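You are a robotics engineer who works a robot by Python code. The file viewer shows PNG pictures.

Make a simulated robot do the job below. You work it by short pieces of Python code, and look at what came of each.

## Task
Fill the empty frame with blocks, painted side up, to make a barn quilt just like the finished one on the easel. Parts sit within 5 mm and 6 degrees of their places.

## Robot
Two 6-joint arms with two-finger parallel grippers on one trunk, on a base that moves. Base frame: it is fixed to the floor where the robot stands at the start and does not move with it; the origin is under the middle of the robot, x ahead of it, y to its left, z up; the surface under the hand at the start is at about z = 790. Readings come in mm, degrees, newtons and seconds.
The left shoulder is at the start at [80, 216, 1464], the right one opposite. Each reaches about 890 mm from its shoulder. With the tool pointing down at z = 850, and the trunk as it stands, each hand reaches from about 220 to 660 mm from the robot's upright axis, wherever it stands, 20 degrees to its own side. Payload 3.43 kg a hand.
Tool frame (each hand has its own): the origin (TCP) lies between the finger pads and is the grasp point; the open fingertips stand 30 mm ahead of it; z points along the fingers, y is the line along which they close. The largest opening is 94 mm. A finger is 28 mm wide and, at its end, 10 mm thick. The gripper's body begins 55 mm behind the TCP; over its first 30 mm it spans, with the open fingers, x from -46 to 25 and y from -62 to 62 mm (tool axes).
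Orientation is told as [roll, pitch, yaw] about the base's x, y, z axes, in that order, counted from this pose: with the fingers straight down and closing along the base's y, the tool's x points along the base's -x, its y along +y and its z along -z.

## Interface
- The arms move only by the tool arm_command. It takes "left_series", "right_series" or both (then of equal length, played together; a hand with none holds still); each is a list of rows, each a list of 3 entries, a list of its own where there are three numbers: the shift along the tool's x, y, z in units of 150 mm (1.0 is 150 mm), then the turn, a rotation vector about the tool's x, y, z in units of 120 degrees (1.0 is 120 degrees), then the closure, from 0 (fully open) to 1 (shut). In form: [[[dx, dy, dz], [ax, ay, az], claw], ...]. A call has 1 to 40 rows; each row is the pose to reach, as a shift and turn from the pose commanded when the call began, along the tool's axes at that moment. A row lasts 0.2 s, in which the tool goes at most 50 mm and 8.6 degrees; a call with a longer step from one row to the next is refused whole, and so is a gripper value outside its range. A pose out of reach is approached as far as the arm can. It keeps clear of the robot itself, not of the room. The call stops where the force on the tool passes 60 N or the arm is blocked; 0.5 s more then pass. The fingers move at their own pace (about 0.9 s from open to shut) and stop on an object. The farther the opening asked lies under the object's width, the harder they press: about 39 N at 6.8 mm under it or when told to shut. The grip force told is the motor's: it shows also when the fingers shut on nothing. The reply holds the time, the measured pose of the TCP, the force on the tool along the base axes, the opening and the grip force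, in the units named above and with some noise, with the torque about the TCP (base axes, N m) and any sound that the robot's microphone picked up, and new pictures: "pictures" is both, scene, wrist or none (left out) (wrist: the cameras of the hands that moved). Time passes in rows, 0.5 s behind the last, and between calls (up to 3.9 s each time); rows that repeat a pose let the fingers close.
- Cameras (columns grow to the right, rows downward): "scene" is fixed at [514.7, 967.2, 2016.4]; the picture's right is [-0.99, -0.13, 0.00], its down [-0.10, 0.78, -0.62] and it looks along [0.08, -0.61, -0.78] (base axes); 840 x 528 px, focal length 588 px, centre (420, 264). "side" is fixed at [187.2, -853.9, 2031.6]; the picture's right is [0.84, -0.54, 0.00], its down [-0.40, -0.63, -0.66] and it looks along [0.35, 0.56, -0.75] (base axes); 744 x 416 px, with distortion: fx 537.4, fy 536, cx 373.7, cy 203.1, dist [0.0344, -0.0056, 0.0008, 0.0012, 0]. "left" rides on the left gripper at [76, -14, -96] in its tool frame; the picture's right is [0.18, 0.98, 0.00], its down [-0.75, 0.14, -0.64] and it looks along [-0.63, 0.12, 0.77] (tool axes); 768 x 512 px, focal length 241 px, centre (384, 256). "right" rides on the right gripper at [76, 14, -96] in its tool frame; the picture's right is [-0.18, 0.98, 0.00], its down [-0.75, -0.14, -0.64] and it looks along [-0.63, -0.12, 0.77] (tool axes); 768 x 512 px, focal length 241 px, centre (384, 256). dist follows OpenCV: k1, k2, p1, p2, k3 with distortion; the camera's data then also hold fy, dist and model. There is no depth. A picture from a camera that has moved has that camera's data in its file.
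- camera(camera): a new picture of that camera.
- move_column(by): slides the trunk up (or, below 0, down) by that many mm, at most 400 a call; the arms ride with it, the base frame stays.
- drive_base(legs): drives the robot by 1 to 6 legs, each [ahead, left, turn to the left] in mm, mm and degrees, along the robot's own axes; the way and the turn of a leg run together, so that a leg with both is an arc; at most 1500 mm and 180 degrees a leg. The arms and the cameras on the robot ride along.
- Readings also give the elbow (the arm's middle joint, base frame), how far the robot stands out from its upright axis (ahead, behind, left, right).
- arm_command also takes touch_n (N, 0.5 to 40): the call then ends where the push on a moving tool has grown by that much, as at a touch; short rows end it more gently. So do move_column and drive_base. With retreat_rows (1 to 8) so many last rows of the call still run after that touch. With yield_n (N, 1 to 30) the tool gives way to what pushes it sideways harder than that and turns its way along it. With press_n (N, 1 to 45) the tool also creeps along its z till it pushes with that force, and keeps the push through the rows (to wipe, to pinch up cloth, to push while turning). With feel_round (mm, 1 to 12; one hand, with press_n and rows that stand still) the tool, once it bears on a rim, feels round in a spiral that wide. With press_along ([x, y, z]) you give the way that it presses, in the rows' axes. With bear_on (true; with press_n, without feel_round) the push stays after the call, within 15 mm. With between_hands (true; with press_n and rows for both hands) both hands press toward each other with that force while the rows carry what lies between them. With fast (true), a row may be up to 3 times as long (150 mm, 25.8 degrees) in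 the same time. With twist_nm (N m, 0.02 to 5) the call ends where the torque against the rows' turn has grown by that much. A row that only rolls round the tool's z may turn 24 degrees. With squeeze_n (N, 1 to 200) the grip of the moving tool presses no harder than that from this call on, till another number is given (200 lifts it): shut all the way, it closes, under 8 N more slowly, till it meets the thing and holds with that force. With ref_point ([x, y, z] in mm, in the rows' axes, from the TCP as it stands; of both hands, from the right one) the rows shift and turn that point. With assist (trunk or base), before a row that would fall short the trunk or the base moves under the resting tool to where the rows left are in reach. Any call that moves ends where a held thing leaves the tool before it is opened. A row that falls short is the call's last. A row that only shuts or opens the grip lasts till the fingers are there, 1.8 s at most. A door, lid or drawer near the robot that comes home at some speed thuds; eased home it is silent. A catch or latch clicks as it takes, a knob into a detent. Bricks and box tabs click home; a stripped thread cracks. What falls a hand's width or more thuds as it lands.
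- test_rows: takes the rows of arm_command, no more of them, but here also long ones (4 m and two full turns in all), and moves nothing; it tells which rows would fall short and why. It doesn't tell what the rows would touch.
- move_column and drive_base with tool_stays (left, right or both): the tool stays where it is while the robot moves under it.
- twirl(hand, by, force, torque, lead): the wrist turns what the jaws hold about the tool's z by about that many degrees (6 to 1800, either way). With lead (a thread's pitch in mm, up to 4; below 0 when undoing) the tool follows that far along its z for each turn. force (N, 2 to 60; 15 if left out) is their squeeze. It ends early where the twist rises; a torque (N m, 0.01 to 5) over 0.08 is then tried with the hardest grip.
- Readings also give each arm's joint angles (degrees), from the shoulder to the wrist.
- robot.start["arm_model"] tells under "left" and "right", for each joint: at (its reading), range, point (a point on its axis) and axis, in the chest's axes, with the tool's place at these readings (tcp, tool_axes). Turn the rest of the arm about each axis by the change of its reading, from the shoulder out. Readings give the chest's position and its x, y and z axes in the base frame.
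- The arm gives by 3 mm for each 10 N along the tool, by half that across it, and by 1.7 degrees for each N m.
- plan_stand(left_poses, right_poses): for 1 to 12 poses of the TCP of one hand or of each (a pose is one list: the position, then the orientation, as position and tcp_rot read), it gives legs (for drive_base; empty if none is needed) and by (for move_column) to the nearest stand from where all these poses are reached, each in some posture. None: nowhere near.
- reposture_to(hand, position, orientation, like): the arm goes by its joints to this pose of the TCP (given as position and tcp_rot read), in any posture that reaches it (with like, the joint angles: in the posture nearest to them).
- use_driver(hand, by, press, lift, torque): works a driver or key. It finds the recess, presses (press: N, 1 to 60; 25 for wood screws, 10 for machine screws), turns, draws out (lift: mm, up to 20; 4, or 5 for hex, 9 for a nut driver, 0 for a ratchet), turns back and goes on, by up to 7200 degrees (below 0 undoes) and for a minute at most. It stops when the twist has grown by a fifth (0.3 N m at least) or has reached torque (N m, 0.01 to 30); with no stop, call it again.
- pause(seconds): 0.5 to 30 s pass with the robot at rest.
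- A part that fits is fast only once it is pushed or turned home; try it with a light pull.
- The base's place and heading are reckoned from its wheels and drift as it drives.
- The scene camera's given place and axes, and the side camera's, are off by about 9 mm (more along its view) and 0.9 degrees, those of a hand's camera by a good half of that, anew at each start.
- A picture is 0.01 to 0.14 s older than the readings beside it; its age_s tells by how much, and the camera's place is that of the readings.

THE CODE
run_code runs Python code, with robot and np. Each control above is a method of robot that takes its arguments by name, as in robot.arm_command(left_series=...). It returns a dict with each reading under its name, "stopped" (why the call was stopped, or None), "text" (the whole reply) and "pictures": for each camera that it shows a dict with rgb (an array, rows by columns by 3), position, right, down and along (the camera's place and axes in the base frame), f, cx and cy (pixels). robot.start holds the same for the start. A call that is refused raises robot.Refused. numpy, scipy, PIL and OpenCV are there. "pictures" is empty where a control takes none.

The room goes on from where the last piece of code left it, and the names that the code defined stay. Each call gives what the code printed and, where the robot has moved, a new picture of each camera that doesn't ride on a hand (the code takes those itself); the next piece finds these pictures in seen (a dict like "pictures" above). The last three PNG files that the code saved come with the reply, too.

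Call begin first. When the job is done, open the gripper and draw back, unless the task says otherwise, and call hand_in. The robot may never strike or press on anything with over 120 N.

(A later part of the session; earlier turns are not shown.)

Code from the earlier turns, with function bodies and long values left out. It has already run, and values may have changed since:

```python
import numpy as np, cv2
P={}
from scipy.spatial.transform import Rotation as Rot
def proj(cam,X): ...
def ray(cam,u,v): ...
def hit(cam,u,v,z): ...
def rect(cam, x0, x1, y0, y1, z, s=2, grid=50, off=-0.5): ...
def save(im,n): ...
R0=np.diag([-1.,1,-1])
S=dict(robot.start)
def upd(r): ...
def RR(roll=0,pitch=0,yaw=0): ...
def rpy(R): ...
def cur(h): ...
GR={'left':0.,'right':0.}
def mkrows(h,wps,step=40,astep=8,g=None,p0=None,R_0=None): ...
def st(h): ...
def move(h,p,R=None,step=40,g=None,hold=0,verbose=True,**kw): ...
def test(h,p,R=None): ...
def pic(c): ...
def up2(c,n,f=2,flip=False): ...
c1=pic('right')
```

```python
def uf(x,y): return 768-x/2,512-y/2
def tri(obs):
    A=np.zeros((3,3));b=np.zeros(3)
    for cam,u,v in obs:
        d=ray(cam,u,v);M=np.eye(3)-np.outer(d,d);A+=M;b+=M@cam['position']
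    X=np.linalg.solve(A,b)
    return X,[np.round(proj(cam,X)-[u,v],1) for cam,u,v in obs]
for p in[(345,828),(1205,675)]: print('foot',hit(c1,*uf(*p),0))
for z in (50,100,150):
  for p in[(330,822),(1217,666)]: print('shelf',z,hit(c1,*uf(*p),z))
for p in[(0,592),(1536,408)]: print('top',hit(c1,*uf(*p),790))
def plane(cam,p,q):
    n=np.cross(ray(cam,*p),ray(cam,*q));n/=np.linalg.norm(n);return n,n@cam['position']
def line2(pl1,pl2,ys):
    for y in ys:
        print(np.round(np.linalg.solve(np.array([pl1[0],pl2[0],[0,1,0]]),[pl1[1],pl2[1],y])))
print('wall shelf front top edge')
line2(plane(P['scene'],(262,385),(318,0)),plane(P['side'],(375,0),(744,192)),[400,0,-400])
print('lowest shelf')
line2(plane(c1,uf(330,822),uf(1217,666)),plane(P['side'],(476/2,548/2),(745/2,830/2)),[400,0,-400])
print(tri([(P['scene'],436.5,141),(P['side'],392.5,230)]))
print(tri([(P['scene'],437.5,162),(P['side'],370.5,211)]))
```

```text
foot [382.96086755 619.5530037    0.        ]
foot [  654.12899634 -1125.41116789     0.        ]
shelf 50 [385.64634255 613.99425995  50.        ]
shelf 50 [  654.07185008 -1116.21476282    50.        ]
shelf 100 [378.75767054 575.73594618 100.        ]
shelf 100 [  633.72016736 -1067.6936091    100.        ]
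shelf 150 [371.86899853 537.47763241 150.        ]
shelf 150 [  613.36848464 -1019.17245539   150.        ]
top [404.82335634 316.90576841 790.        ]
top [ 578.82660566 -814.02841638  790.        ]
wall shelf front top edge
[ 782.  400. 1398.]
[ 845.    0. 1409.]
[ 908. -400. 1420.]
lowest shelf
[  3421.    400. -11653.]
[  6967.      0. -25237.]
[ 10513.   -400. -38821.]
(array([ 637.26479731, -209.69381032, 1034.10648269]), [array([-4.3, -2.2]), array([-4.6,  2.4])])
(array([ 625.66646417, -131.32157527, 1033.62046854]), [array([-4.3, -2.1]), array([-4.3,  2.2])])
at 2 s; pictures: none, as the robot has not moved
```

```python
print(test('right',[300,-450,960],RR(0,0,-45)))
move('right',[320,-450,960],RR(0,0,-45))
print(test('right',[90,-580,960],RR(0,0,-88)))
move('right',[90,-580,960],RR(0,0,-88))
r=upd(robot.drive_base(legs=[[0,0,8.7],[160,-166,0]]))
print(r['text'])
```

```text
every row is in reach
right p=[321.6, -448.9, 960.2] r=[-0.1, 0.3, -45.0] F=[0.5, -1.5, -0.2] open=93.9 gf=0.0 q=[43.8, -2.3, 0.0, 110.6, -0.2, -108.6, 1.1] stop=None
every row is in reach
right p=[88.7, -579.1, 960.0] r=[-0.2, 0.0, -87.8] F=[-0.4, 0.3, -0.7] open=93.9 gf=0.0 q=[88.5, 2.0, 0.0, 105.8, -0.1, -107.8, -0.7] stop=None
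clock: 9.0
left_position: [573.2, 364.6, 1009.4]
left_tcp_rot: [0.0, 0.1, 8.8]
left_force: [0.2, 0.1, 0.2]
left_torque: [0.03, 0.02, 0.0]
left_opening: 93.9
left_gripper_force: 0.0
left_joint angles: [31.0, 15.9, 0.0, 96.9, 0.0, -112.8, -31.0]
left_elbow: [338.4, 169.5, 1124.5]
right_position: [364.7, -703.3, 958.6]
right_tcp_rot: [-0.3, 0.1, -78.9]
right_force: [-0.9, -0.6, -0.7]
right_torque: [-0.02, 0.01, 0.0]
right_opening: 93.9
right_gripper_force: 0.1
right_joint angles: [88.4, 2.0, 0.0, 105.9, -0.1, -107.7, -0.7]
right_elbow: [307.8, -386.7, 1102.9]
trunk travel left (down, up): [-795.0, 45.0]
robot x, y, heading: [186.7, -140.7, 8.8]
stands out: [512.0, 379.0, 505.0, 626.0]
chest position: [188.5, -142.6, 1462.9]
chest axes: [[0.9882, 0.1531, -0.001], [-0.1531, 0.9882, 0.001], [0.0011, -0.0009, 1.0]]
at 9 s; pictures: scene, side
```

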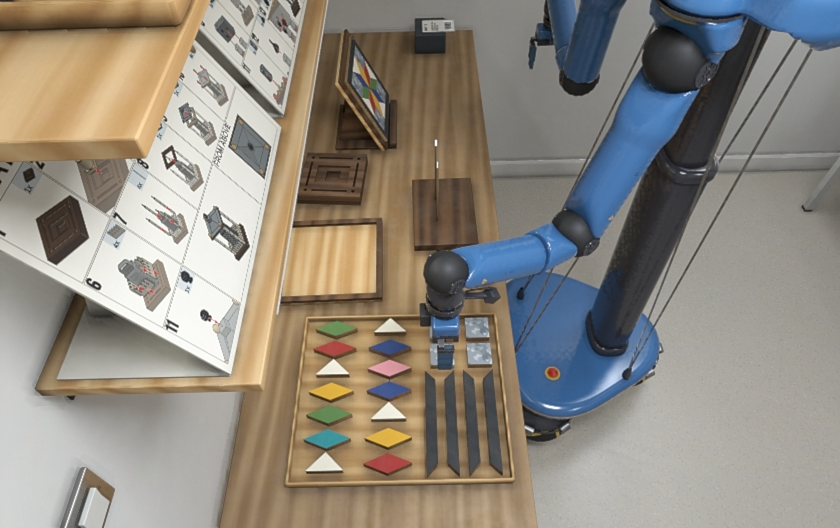

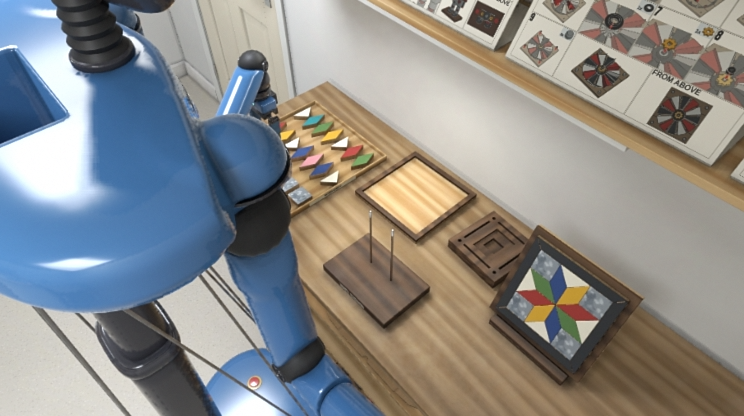

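```python
A=np.radians(8.75)
T=np.array([[np.cos(A),-np.sin(A),0],[np.sin(A),np.cos(A),0],[0,0,1]])  # table->base
def B(u,v,z): return T@np.array([u,v,z],float)
def U(p): return np.asarray(p)@T
print(U(cur('right')[0]))
print(test('right',B(340,-700,950),RR(0,0,75)))
move('right',B(340,-700,950),RR(0,0,75))
c2=pic('right'); up2(c2,'a.png',flip=True)
```

```text
[ 253.46706536 -750.59404926  958.6       ]
every row is in reach
right p=[441.2, -636.8, 952.0] r=[-0.1, 0.3, 75.2] F=[-0.5, -0.7, 0.5] open=93.9 gf=0.0 q=[72.9, -4.1, 0.0, 111.0, -0.1, -106.7, -139.5] stop=None
at 13 s; pictures: scene, side, a.png
```

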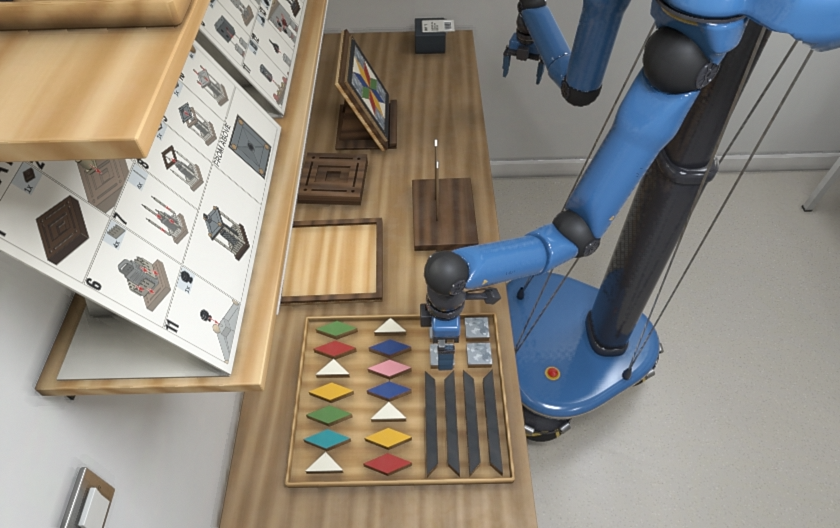

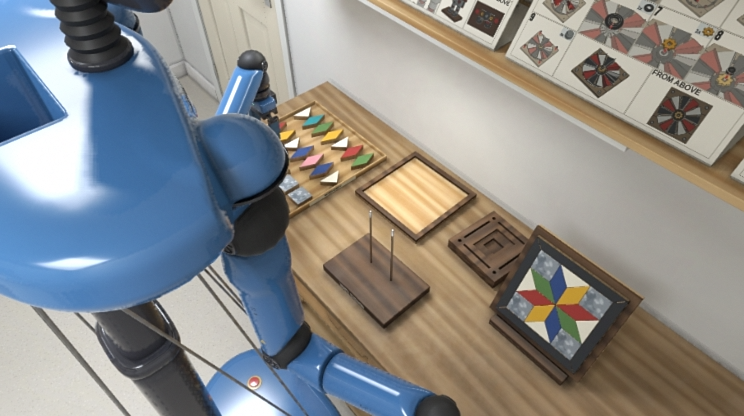

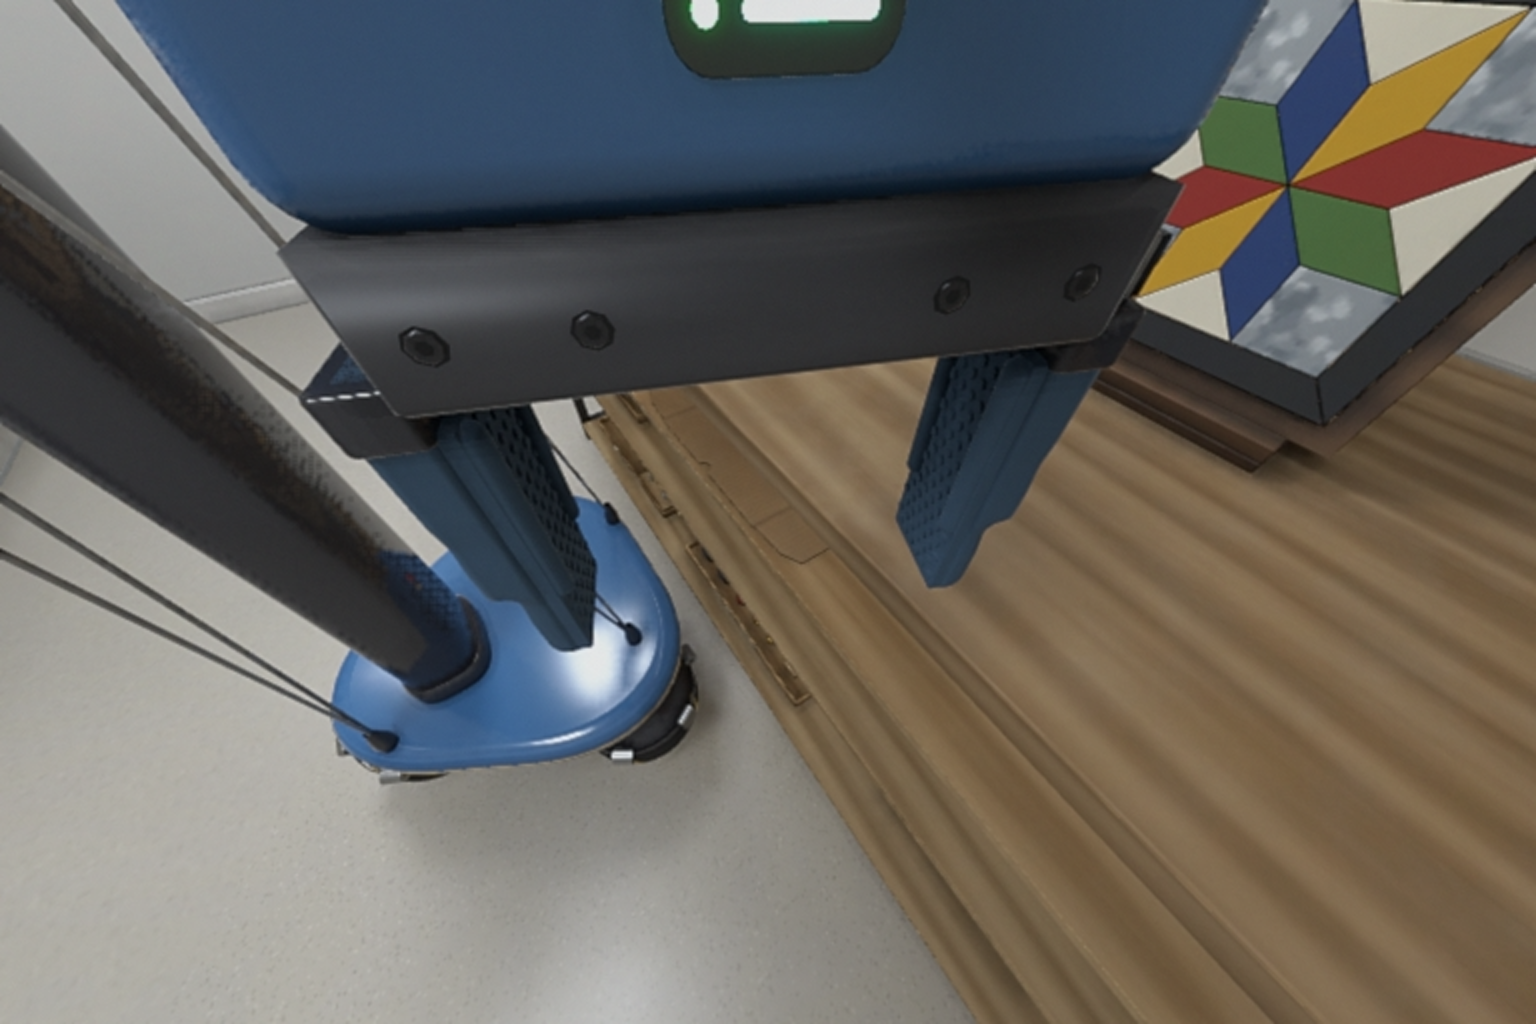

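```python
print(U(c2['position']))
for z in (50,100,150):
    print(z,'shelf',[np.round(U(hit(c2,*uf(*p),z))) for p in [(590,432),(760,695),(975,1022)]],'wheel',np.round(U(hit(c2,*uf(699,690),z))),np.round(U(hit(c2,*uf(695,655),z))))
for z in (250,300): print('body',np.round(U(hit(c2,*uf(680,630),z))),np.round(U(hit(c2,*uf(645,560),z))))
for z in (50,100,150): print('c1',z,[np.round(U(hit(c1,*uf(*p),z))) for p in [(330,822),(1217,666)]])
move('right',B(330,-680,960),RR(0,-25,20))
c3=pic('right'); up2(c3,'a.png',flip=True)
```

```text
[ 296.14124385 -760.60227037 1048.        ]
50 shelf [array([484., 508.,  50.]), array([ 477., -468.,   50.]), array([  478., -1027.,    50.])] wheel [ 379. -389.   50.] [ 408. -318.   50.]
100 shelf [array([475., 444., 100.]), array([ 468., -482.,  100.]), array([  469., -1014.,   100.])] wheel [ 375. -408.  100.] [ 402. -340.  100.]
150 shelf [array([466., 381., 150.]), array([ 459., -497.,  150.]), array([  459., -1000.,   150.])] wheel [ 370. -426.  150.] [ 397. -362.  150.]
body [ 386. -350.  250.] [ 398. -177.  250.]
body [ 380. -376.  300.] [ 391. -213.  300.]
c1 50 [array([475., 548.,  50.]), array([  477., -1203.,    50.])]
c1 100 [array([462., 511., 100.]), array([  464., -1152.,   100.])]
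c1 150 [array([449., 475., 150.]), array([  451., -1101.,   150.])]
right p=[431.3, -622.3, 959.6] r=[0.1, -25.0, 19.6] F=[0.2, 0.0, -0.3] open=93.9 gf=0.0 q=[89.6, -6.4, 0.0, 111.3, 25.9, -107.9, -92.9] stop=None
at 15 s; pictures: scene, side, a.png
```

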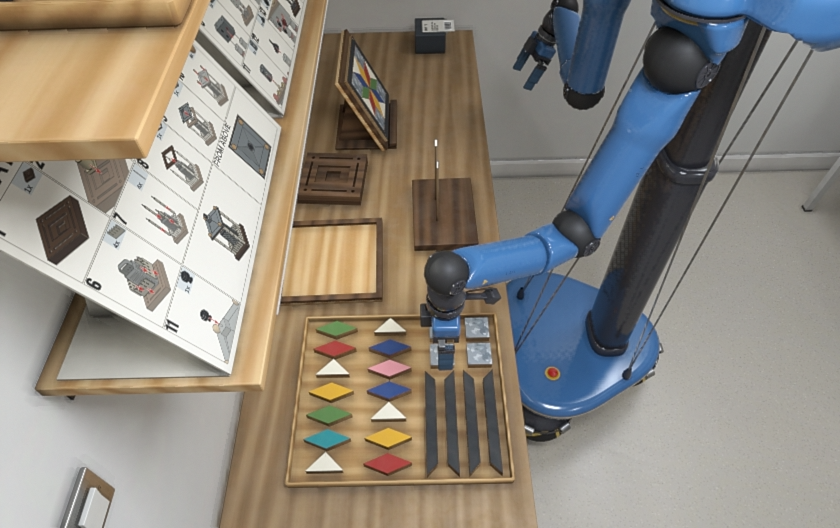

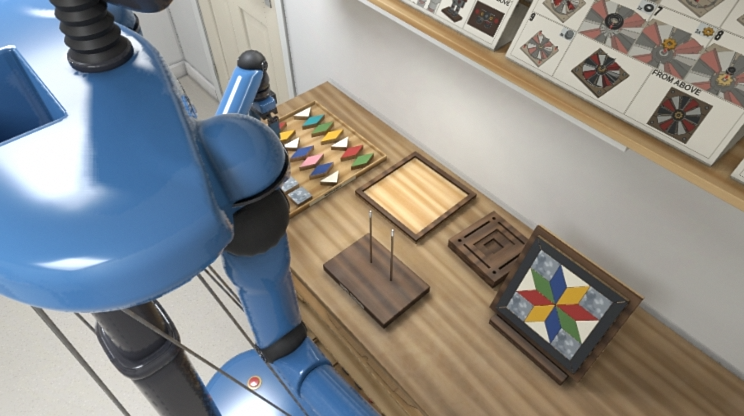

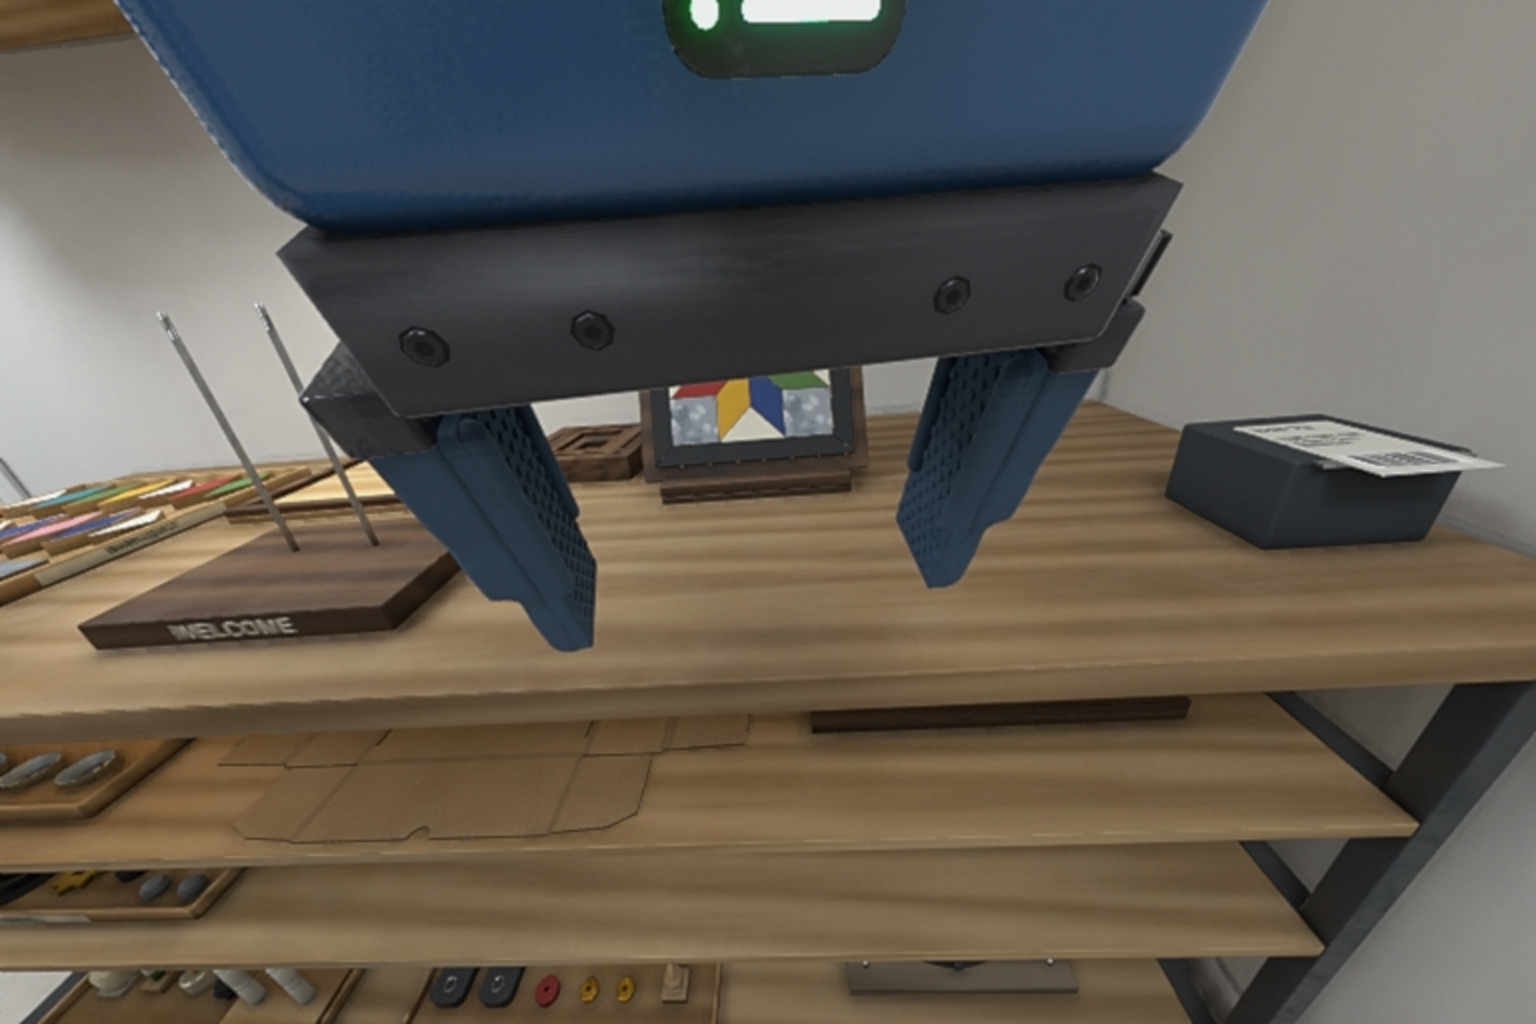

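```python
print(test('right',B(520,-640,1130),RR(0,-75,9)))
print(test('right',B(600,-640,1080),RR(0,-60,9)))
```

```text
every row is in reach
every row is in reach
at 15 s; pictures: scene, side
```

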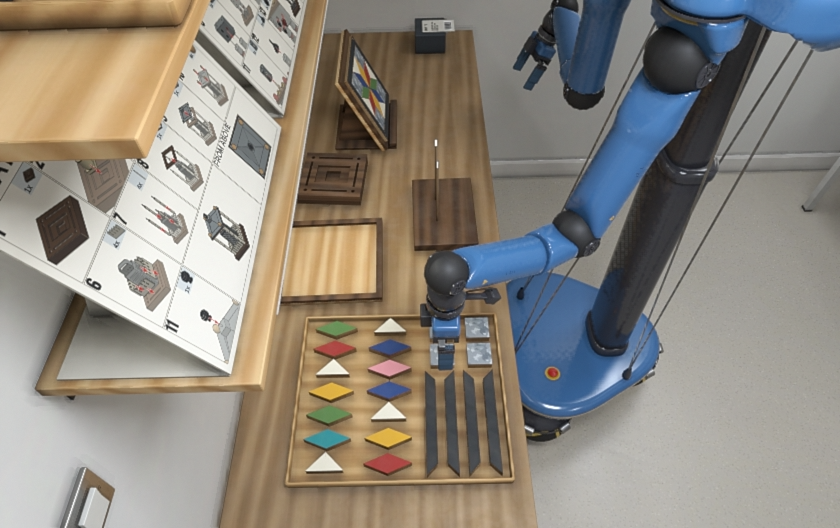

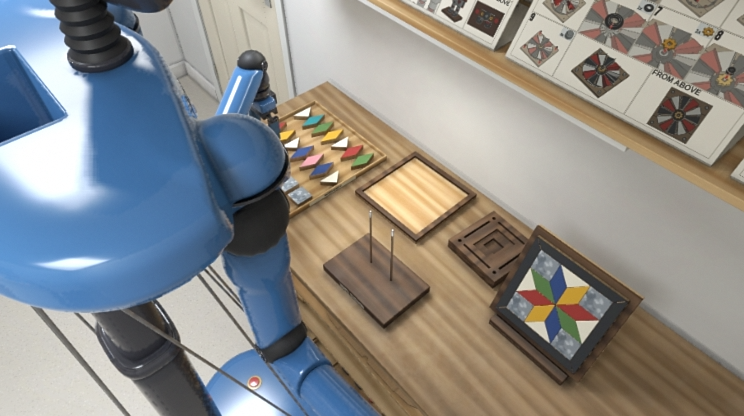

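```python
move('right',B(640,-640,1080),RR(0,-62,9))
c3=pic('right'); 
save(cv2.resize(c3['rgb'][::-1,::-1][150:450,200:600],None,fx=4,fy=4,interpolation=cv2.INTER_CUBIC),'a.png')
```

```text
right p=[728.0, -533.3, 1081.0] r=[-0.1, -62.0, 9.4] F=[-0.5, -0.5, -0.1] open=93.9 gf=0.2 q=[50.1, -2.3, 0.0, 113.1, 46.9, -69.0, -50.6] stop=None
at 18 s; pictures: scene, side, a.png
```

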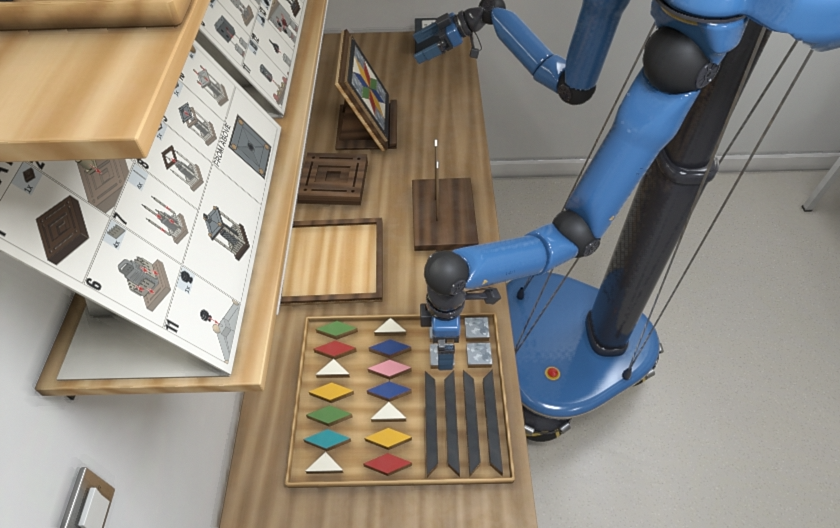

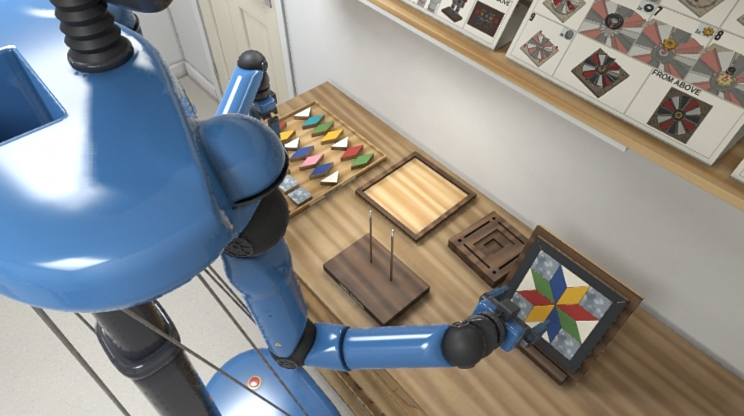

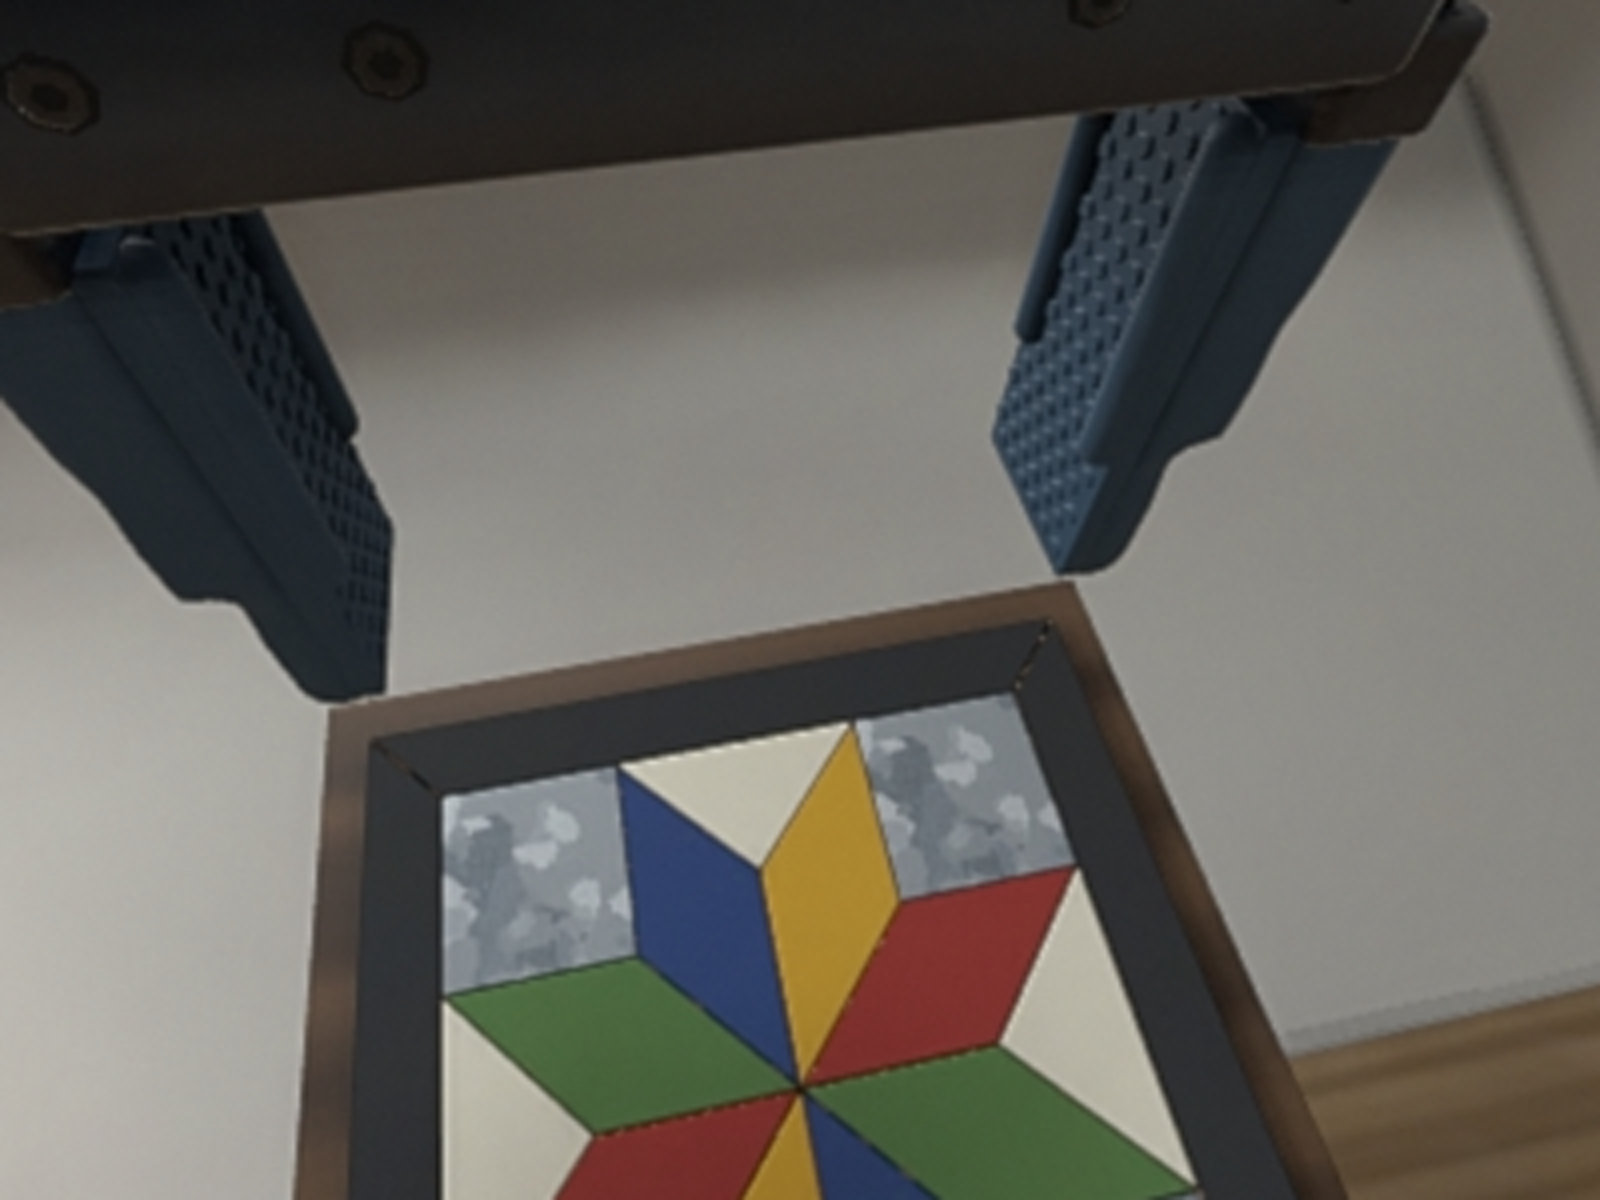

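```python
im=c3['rgb'][::-1,::-1].copy()
save(cv2.resize(im[280:512,240:560],None,fx=5,fy=5,interpolation=cv2.INTER_CUBIC),'a.png')
move('right',B(400,-700,1030),RR(0,-20,-20))
move('right',B(250,-750,960),RR(0,0,-79))
r=upd(robot.drive_base(legs=[[48,0,0]],touch_n=10))
print(r['text'])
```

```text
right p=[502.3, -631.8, 1029.3] r=[0.2, -20.3, -20.2] F=[-0.3, 0.3, 0.6] open=93.9 gf=0.0 q=[71.7, -5.4, 0.0, 124.6, 14.1, -103.6, -37.5] stop=None
right p=[360.5, -704.0, 961.4] r=[0.0, 0.0, -78.9] F=[0.6, 0.6, -0.7] open=93.9 gf=0.1 q=[89.1, 2.5, 0.0, 105.4, 0.0, -107.9, -1.3] stop=None
clock: 23.7
left_position: [615.8, 373.9, 1010.1]
left_tcp_rot: [-0.1, 0.0, 8.9]
left_force: [-0.3, -0.5, 1.2]
left_torque: [-0.02, 0.02, 0.0]
left_opening: 93.9
left_gripper_force: 0.1
left_joint angles: [31.0, 15.9, 0.0, 96.9, 0.0, -112.8, -31.0]
left_elbow: [381.2, 177.8, 1125.0]
right_position: [406.7, -696.6, 961.6]
right_tcp_rot: [0.1, -0.1, -78.8]
right_force: [0.0, -0.6, 0.4]
right_torque: [-0.01, -0.06, -0.02]
right_opening: 93.9
right_gripper_force: 0.0
right_joint angles: [89.1, 2.5, 0.0, 105.6, 0.0, -108.0, -1.4]
right_elbow: [352.7, -390.5, 1104.3]
trunk travel left (down, up): [-795.0, 45.0]
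robot x, y, heading: [235.3, -133.2, 9.0]
stands out: [510.0, 352.0, 506.0, 629.0]
chest position: [232.9, -135.3, 1463.7]
chest axes: [[0.988, 0.1542, 0.001], [-0.1542, 0.988, 0.0001], [-0.001, -0.0002, 1.0]]
at 24 s; pictures: scene, side, a.png
```

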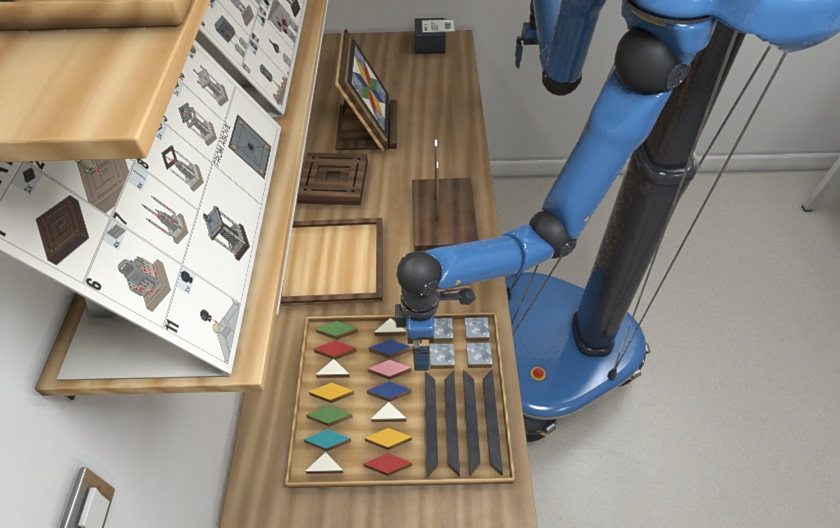

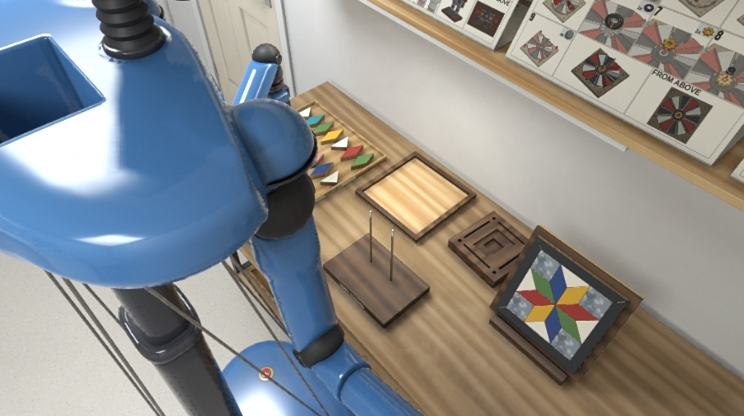

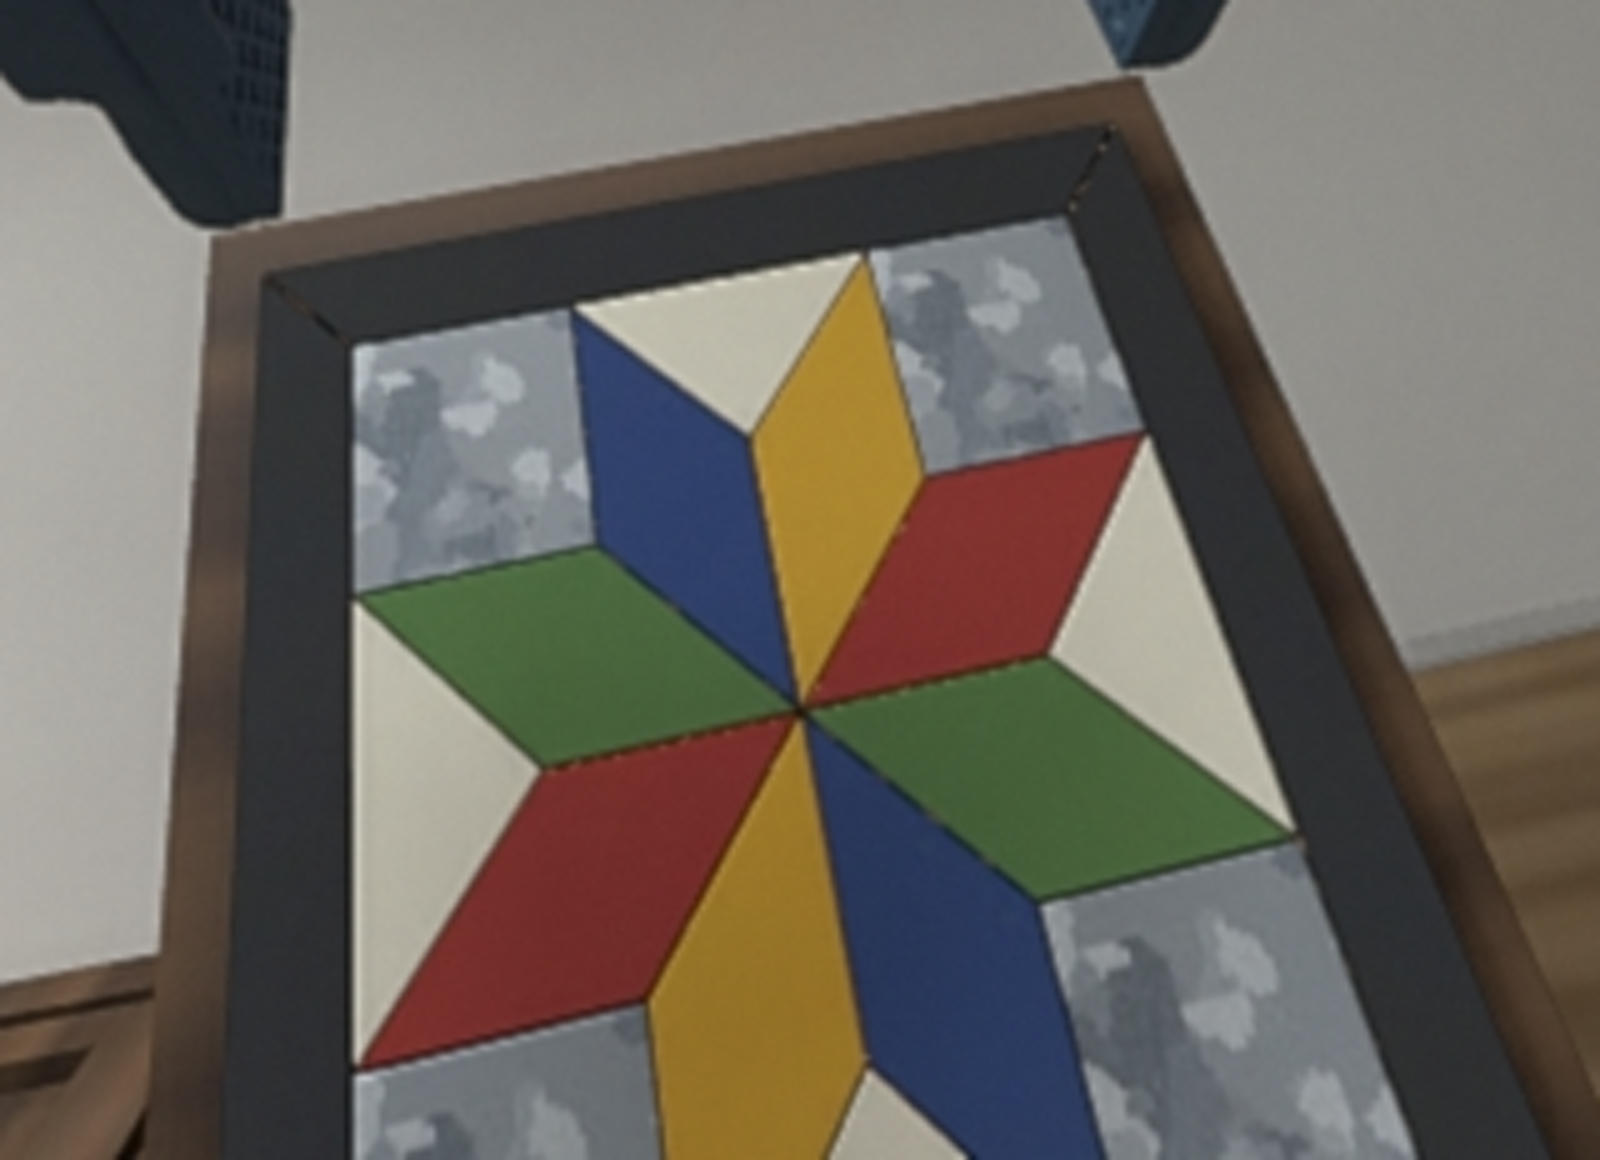

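```python
print(test('left',B(820,-90,950),RR(0,0,9)))
move('left',B(750,150,980),RR(0,0,9))
move('left',B(850,-100,980),RR(0,0,9))
L=[]
for i in range(8):
    r=upd(robot.pause(seconds=0.5)); c=pic('left')
    print(S['left_position'],S['left_tcp_rot'],S['left_force'],c['position'],c['along'],S['chest position'],S['left_joint angles'])
up2(c,'a.png',flip=True)
```

```text
every row is in reach
left p=[720.2, 258.5, 977.1] r=[0.0, 0.0, 8.9] F=[0.9, 0.4, 0.0] open=93.9 gf=0.0 q=[12.0, 19.5, 0.0, 85.7, -0.1, -105.2, -12.0] stop=None
left p=[857.4, 33.7, 984.0] r=[0.0, 0.0, 8.9] F=[-0.7, -0.6, -0.3] open=93.9 gf=0.0 q=[-14.5, 40.1, 0.0, 52.6, -0.1, -92.8, 14.5] stop=None
[857.6, 33.6, 983.8] [-0.1, 0.0, 8.9] [0.1, -0.2, 0.8] [ 784.8    7.1 1080.7] [ 0.6053  0.2131 -0.7669] [234.5, -135.9, 1463.3] [-14.4, 40.1, 0.0, 52.7, 0.0, -92.8, 14.4]
[857.5, 33.9, 983.5] [-0.1, 0.0, 8.9] [1.0, -0.2, -1.0] [ 784.6    7.4 1080.4] [ 0.6052  0.213  -0.767 ] [234.3, -135.7, 1463.3] [-14.4, 40.1, 0.0, 52.6, 0.0, -92.8, 14.4]
[857.5, 34.0, 983.7] [-0.1, 0.0, 8.9] [-1.0, 0.1, -0.6] [ 784.6    7.5 1080.6] [ 0.6054  0.2129 -0.7669] [234.1, -135.6, 1463.3] [-14.4, 40.1, 0.0, 52.6, 0.0, -92.8, 14.4]
[857.5, 34.0, 983.7] [-0.1, 0.0, 8.9] [0.3, 0.6, -0.2] [ 784.6    7.5 1080.6] [ 0.6054  0.2129 -0.7669] [234.2, -135.6, 1463.3] [-14.4, 40.1, 0.0, 52.6, 0.0, -92.8, 14.4]
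[857.5, 33.9, 983.6] [-0.1, 0.0, 8.9] [-0.2, -0.6, -0.8] [ 784.6    7.5 1080.5] [ 0.6054  0.213  -0.7669] [234.2, -135.6, 1463.3] [-14.4, 40.1, 0.0, 52.6, 0.0, -92.8, 14.4]
[857.5, 33.9, 983.6] [-0.1, 0.0, 8.9] [-0.8, -0.1, -0.3] [ 784.6    7.5 1080.5] [ 0.6054  0.2129 -0.7669] [234.2, -135.6, 1463.3] [-14.4, 40.1, 0.0, 52.6, 0.0, -92.8, 14.4]
[857.5, 34.0, 983.6] [-0.1, 0.0, 8.9] [0.4, -0.2, 0.8] [ 784.6    7.5 1080.5] [ 0.6054  0.2129 -0.7669] [234.2, -135.6, 1463.3] [-14.4, 40.1, 0.0, 52.6, 0.0, -92.8, 14.4]
[857.5, 34.0, 983.6] [-0.1, 0.0, 8.9] [0.6, 1.1, -0.1] [ 784.6    7.5 1080.5] [ 0.6054  0.2129 -0.7669] [234.2, -135.6, 1463.3] [-14.4, 40.1, 0.0, 52.6, 0.0, -92.8, 14.4]
at 31 s; pictures: scene, side, a.png
```

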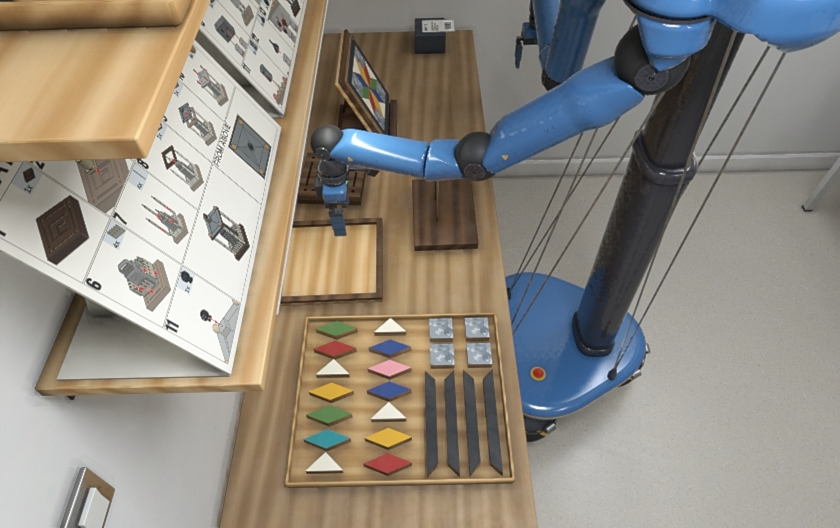

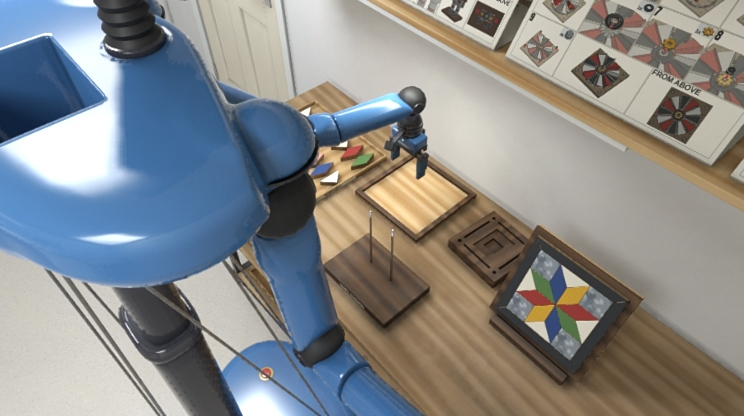

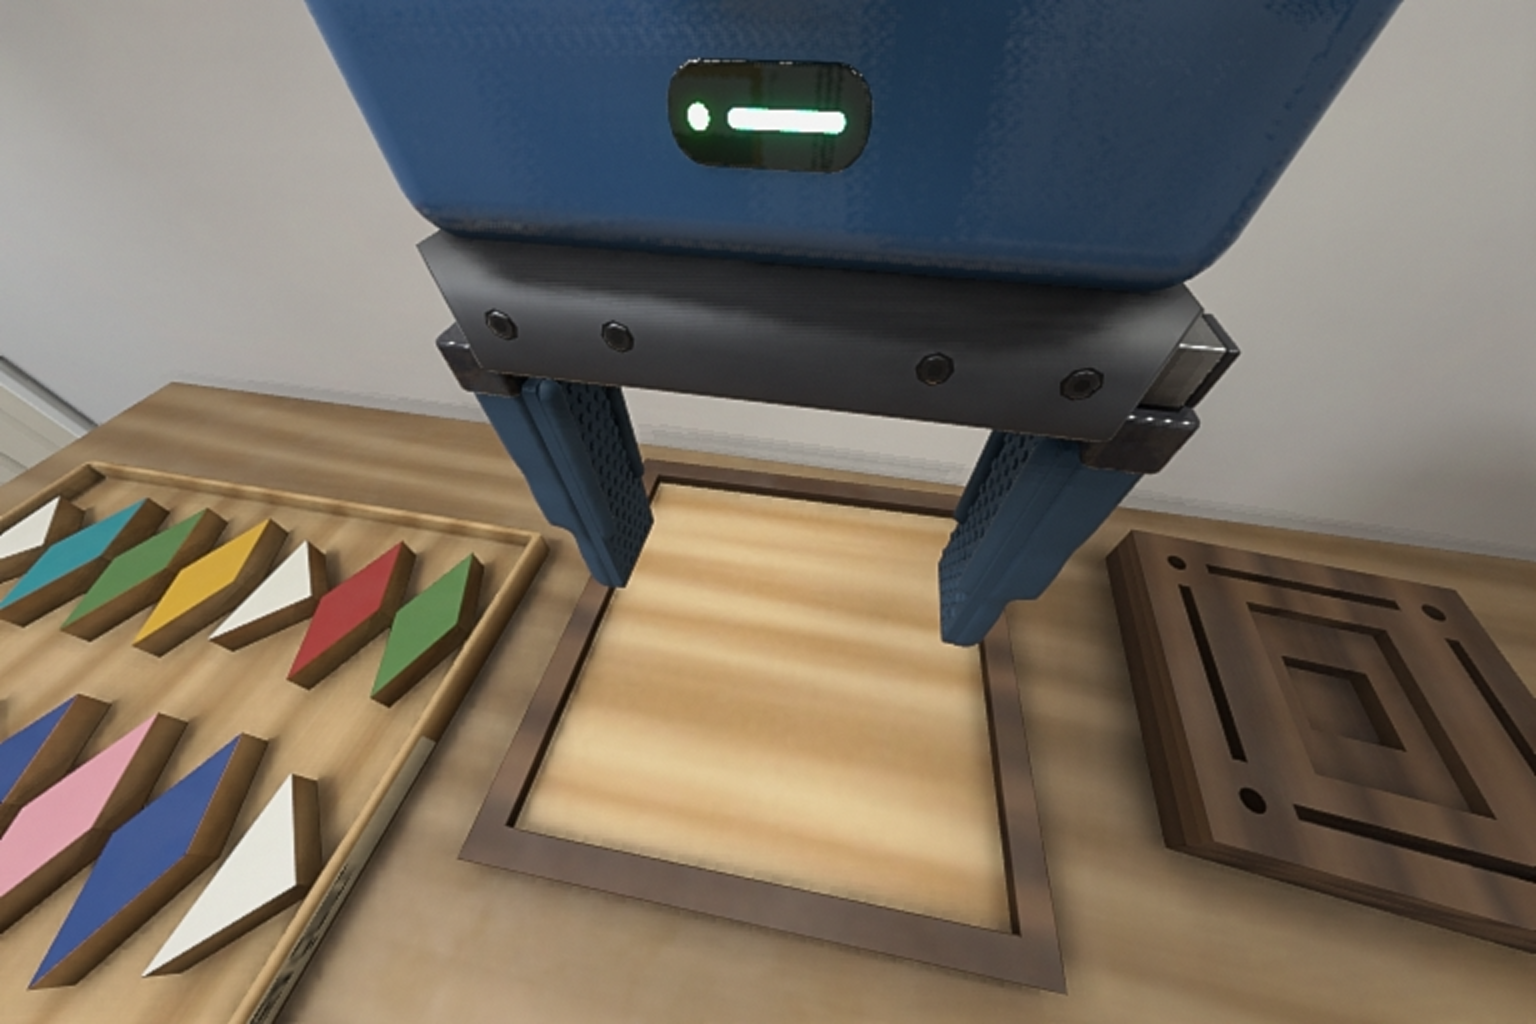

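```python
cA=c
def tcam(c):
    d=dict(c)
    for k in('position','right','down','along'): d[k]=U(c[k])
    return d
move('left',B(800,60,930),RR(0,0,-30))
upd(robot.pause(seconds=1.5)); cB=pic('left'); print(st('left'))
up2(cB,'b.png',flip=True)
save(rect(tcam(cA),700,1080,-300,200,805,3),'a.png')
```

```text
left p=[781.5, 181.1, 930.4] r=[0.4, 0.1, -29.9] F=[0.3, -0.3, 0.0] open=93.9 gf=0.1 q=[1.3, 25.7, 0.0, 67.9, -0.3, -93.4, -40.0] stop=None
left p=[781.6, 181.1, 930.3] r=[0.4, 0.3, -29.6] F=[0.4, 0.5, 0.1] open=93.9 gf=0.1 q=[1.2, 25.7, 0.0, 67.9, -0.4, -93.4, -39.9] stop=None
at 34 s; pictures: scene, side, b.png, a.png
```

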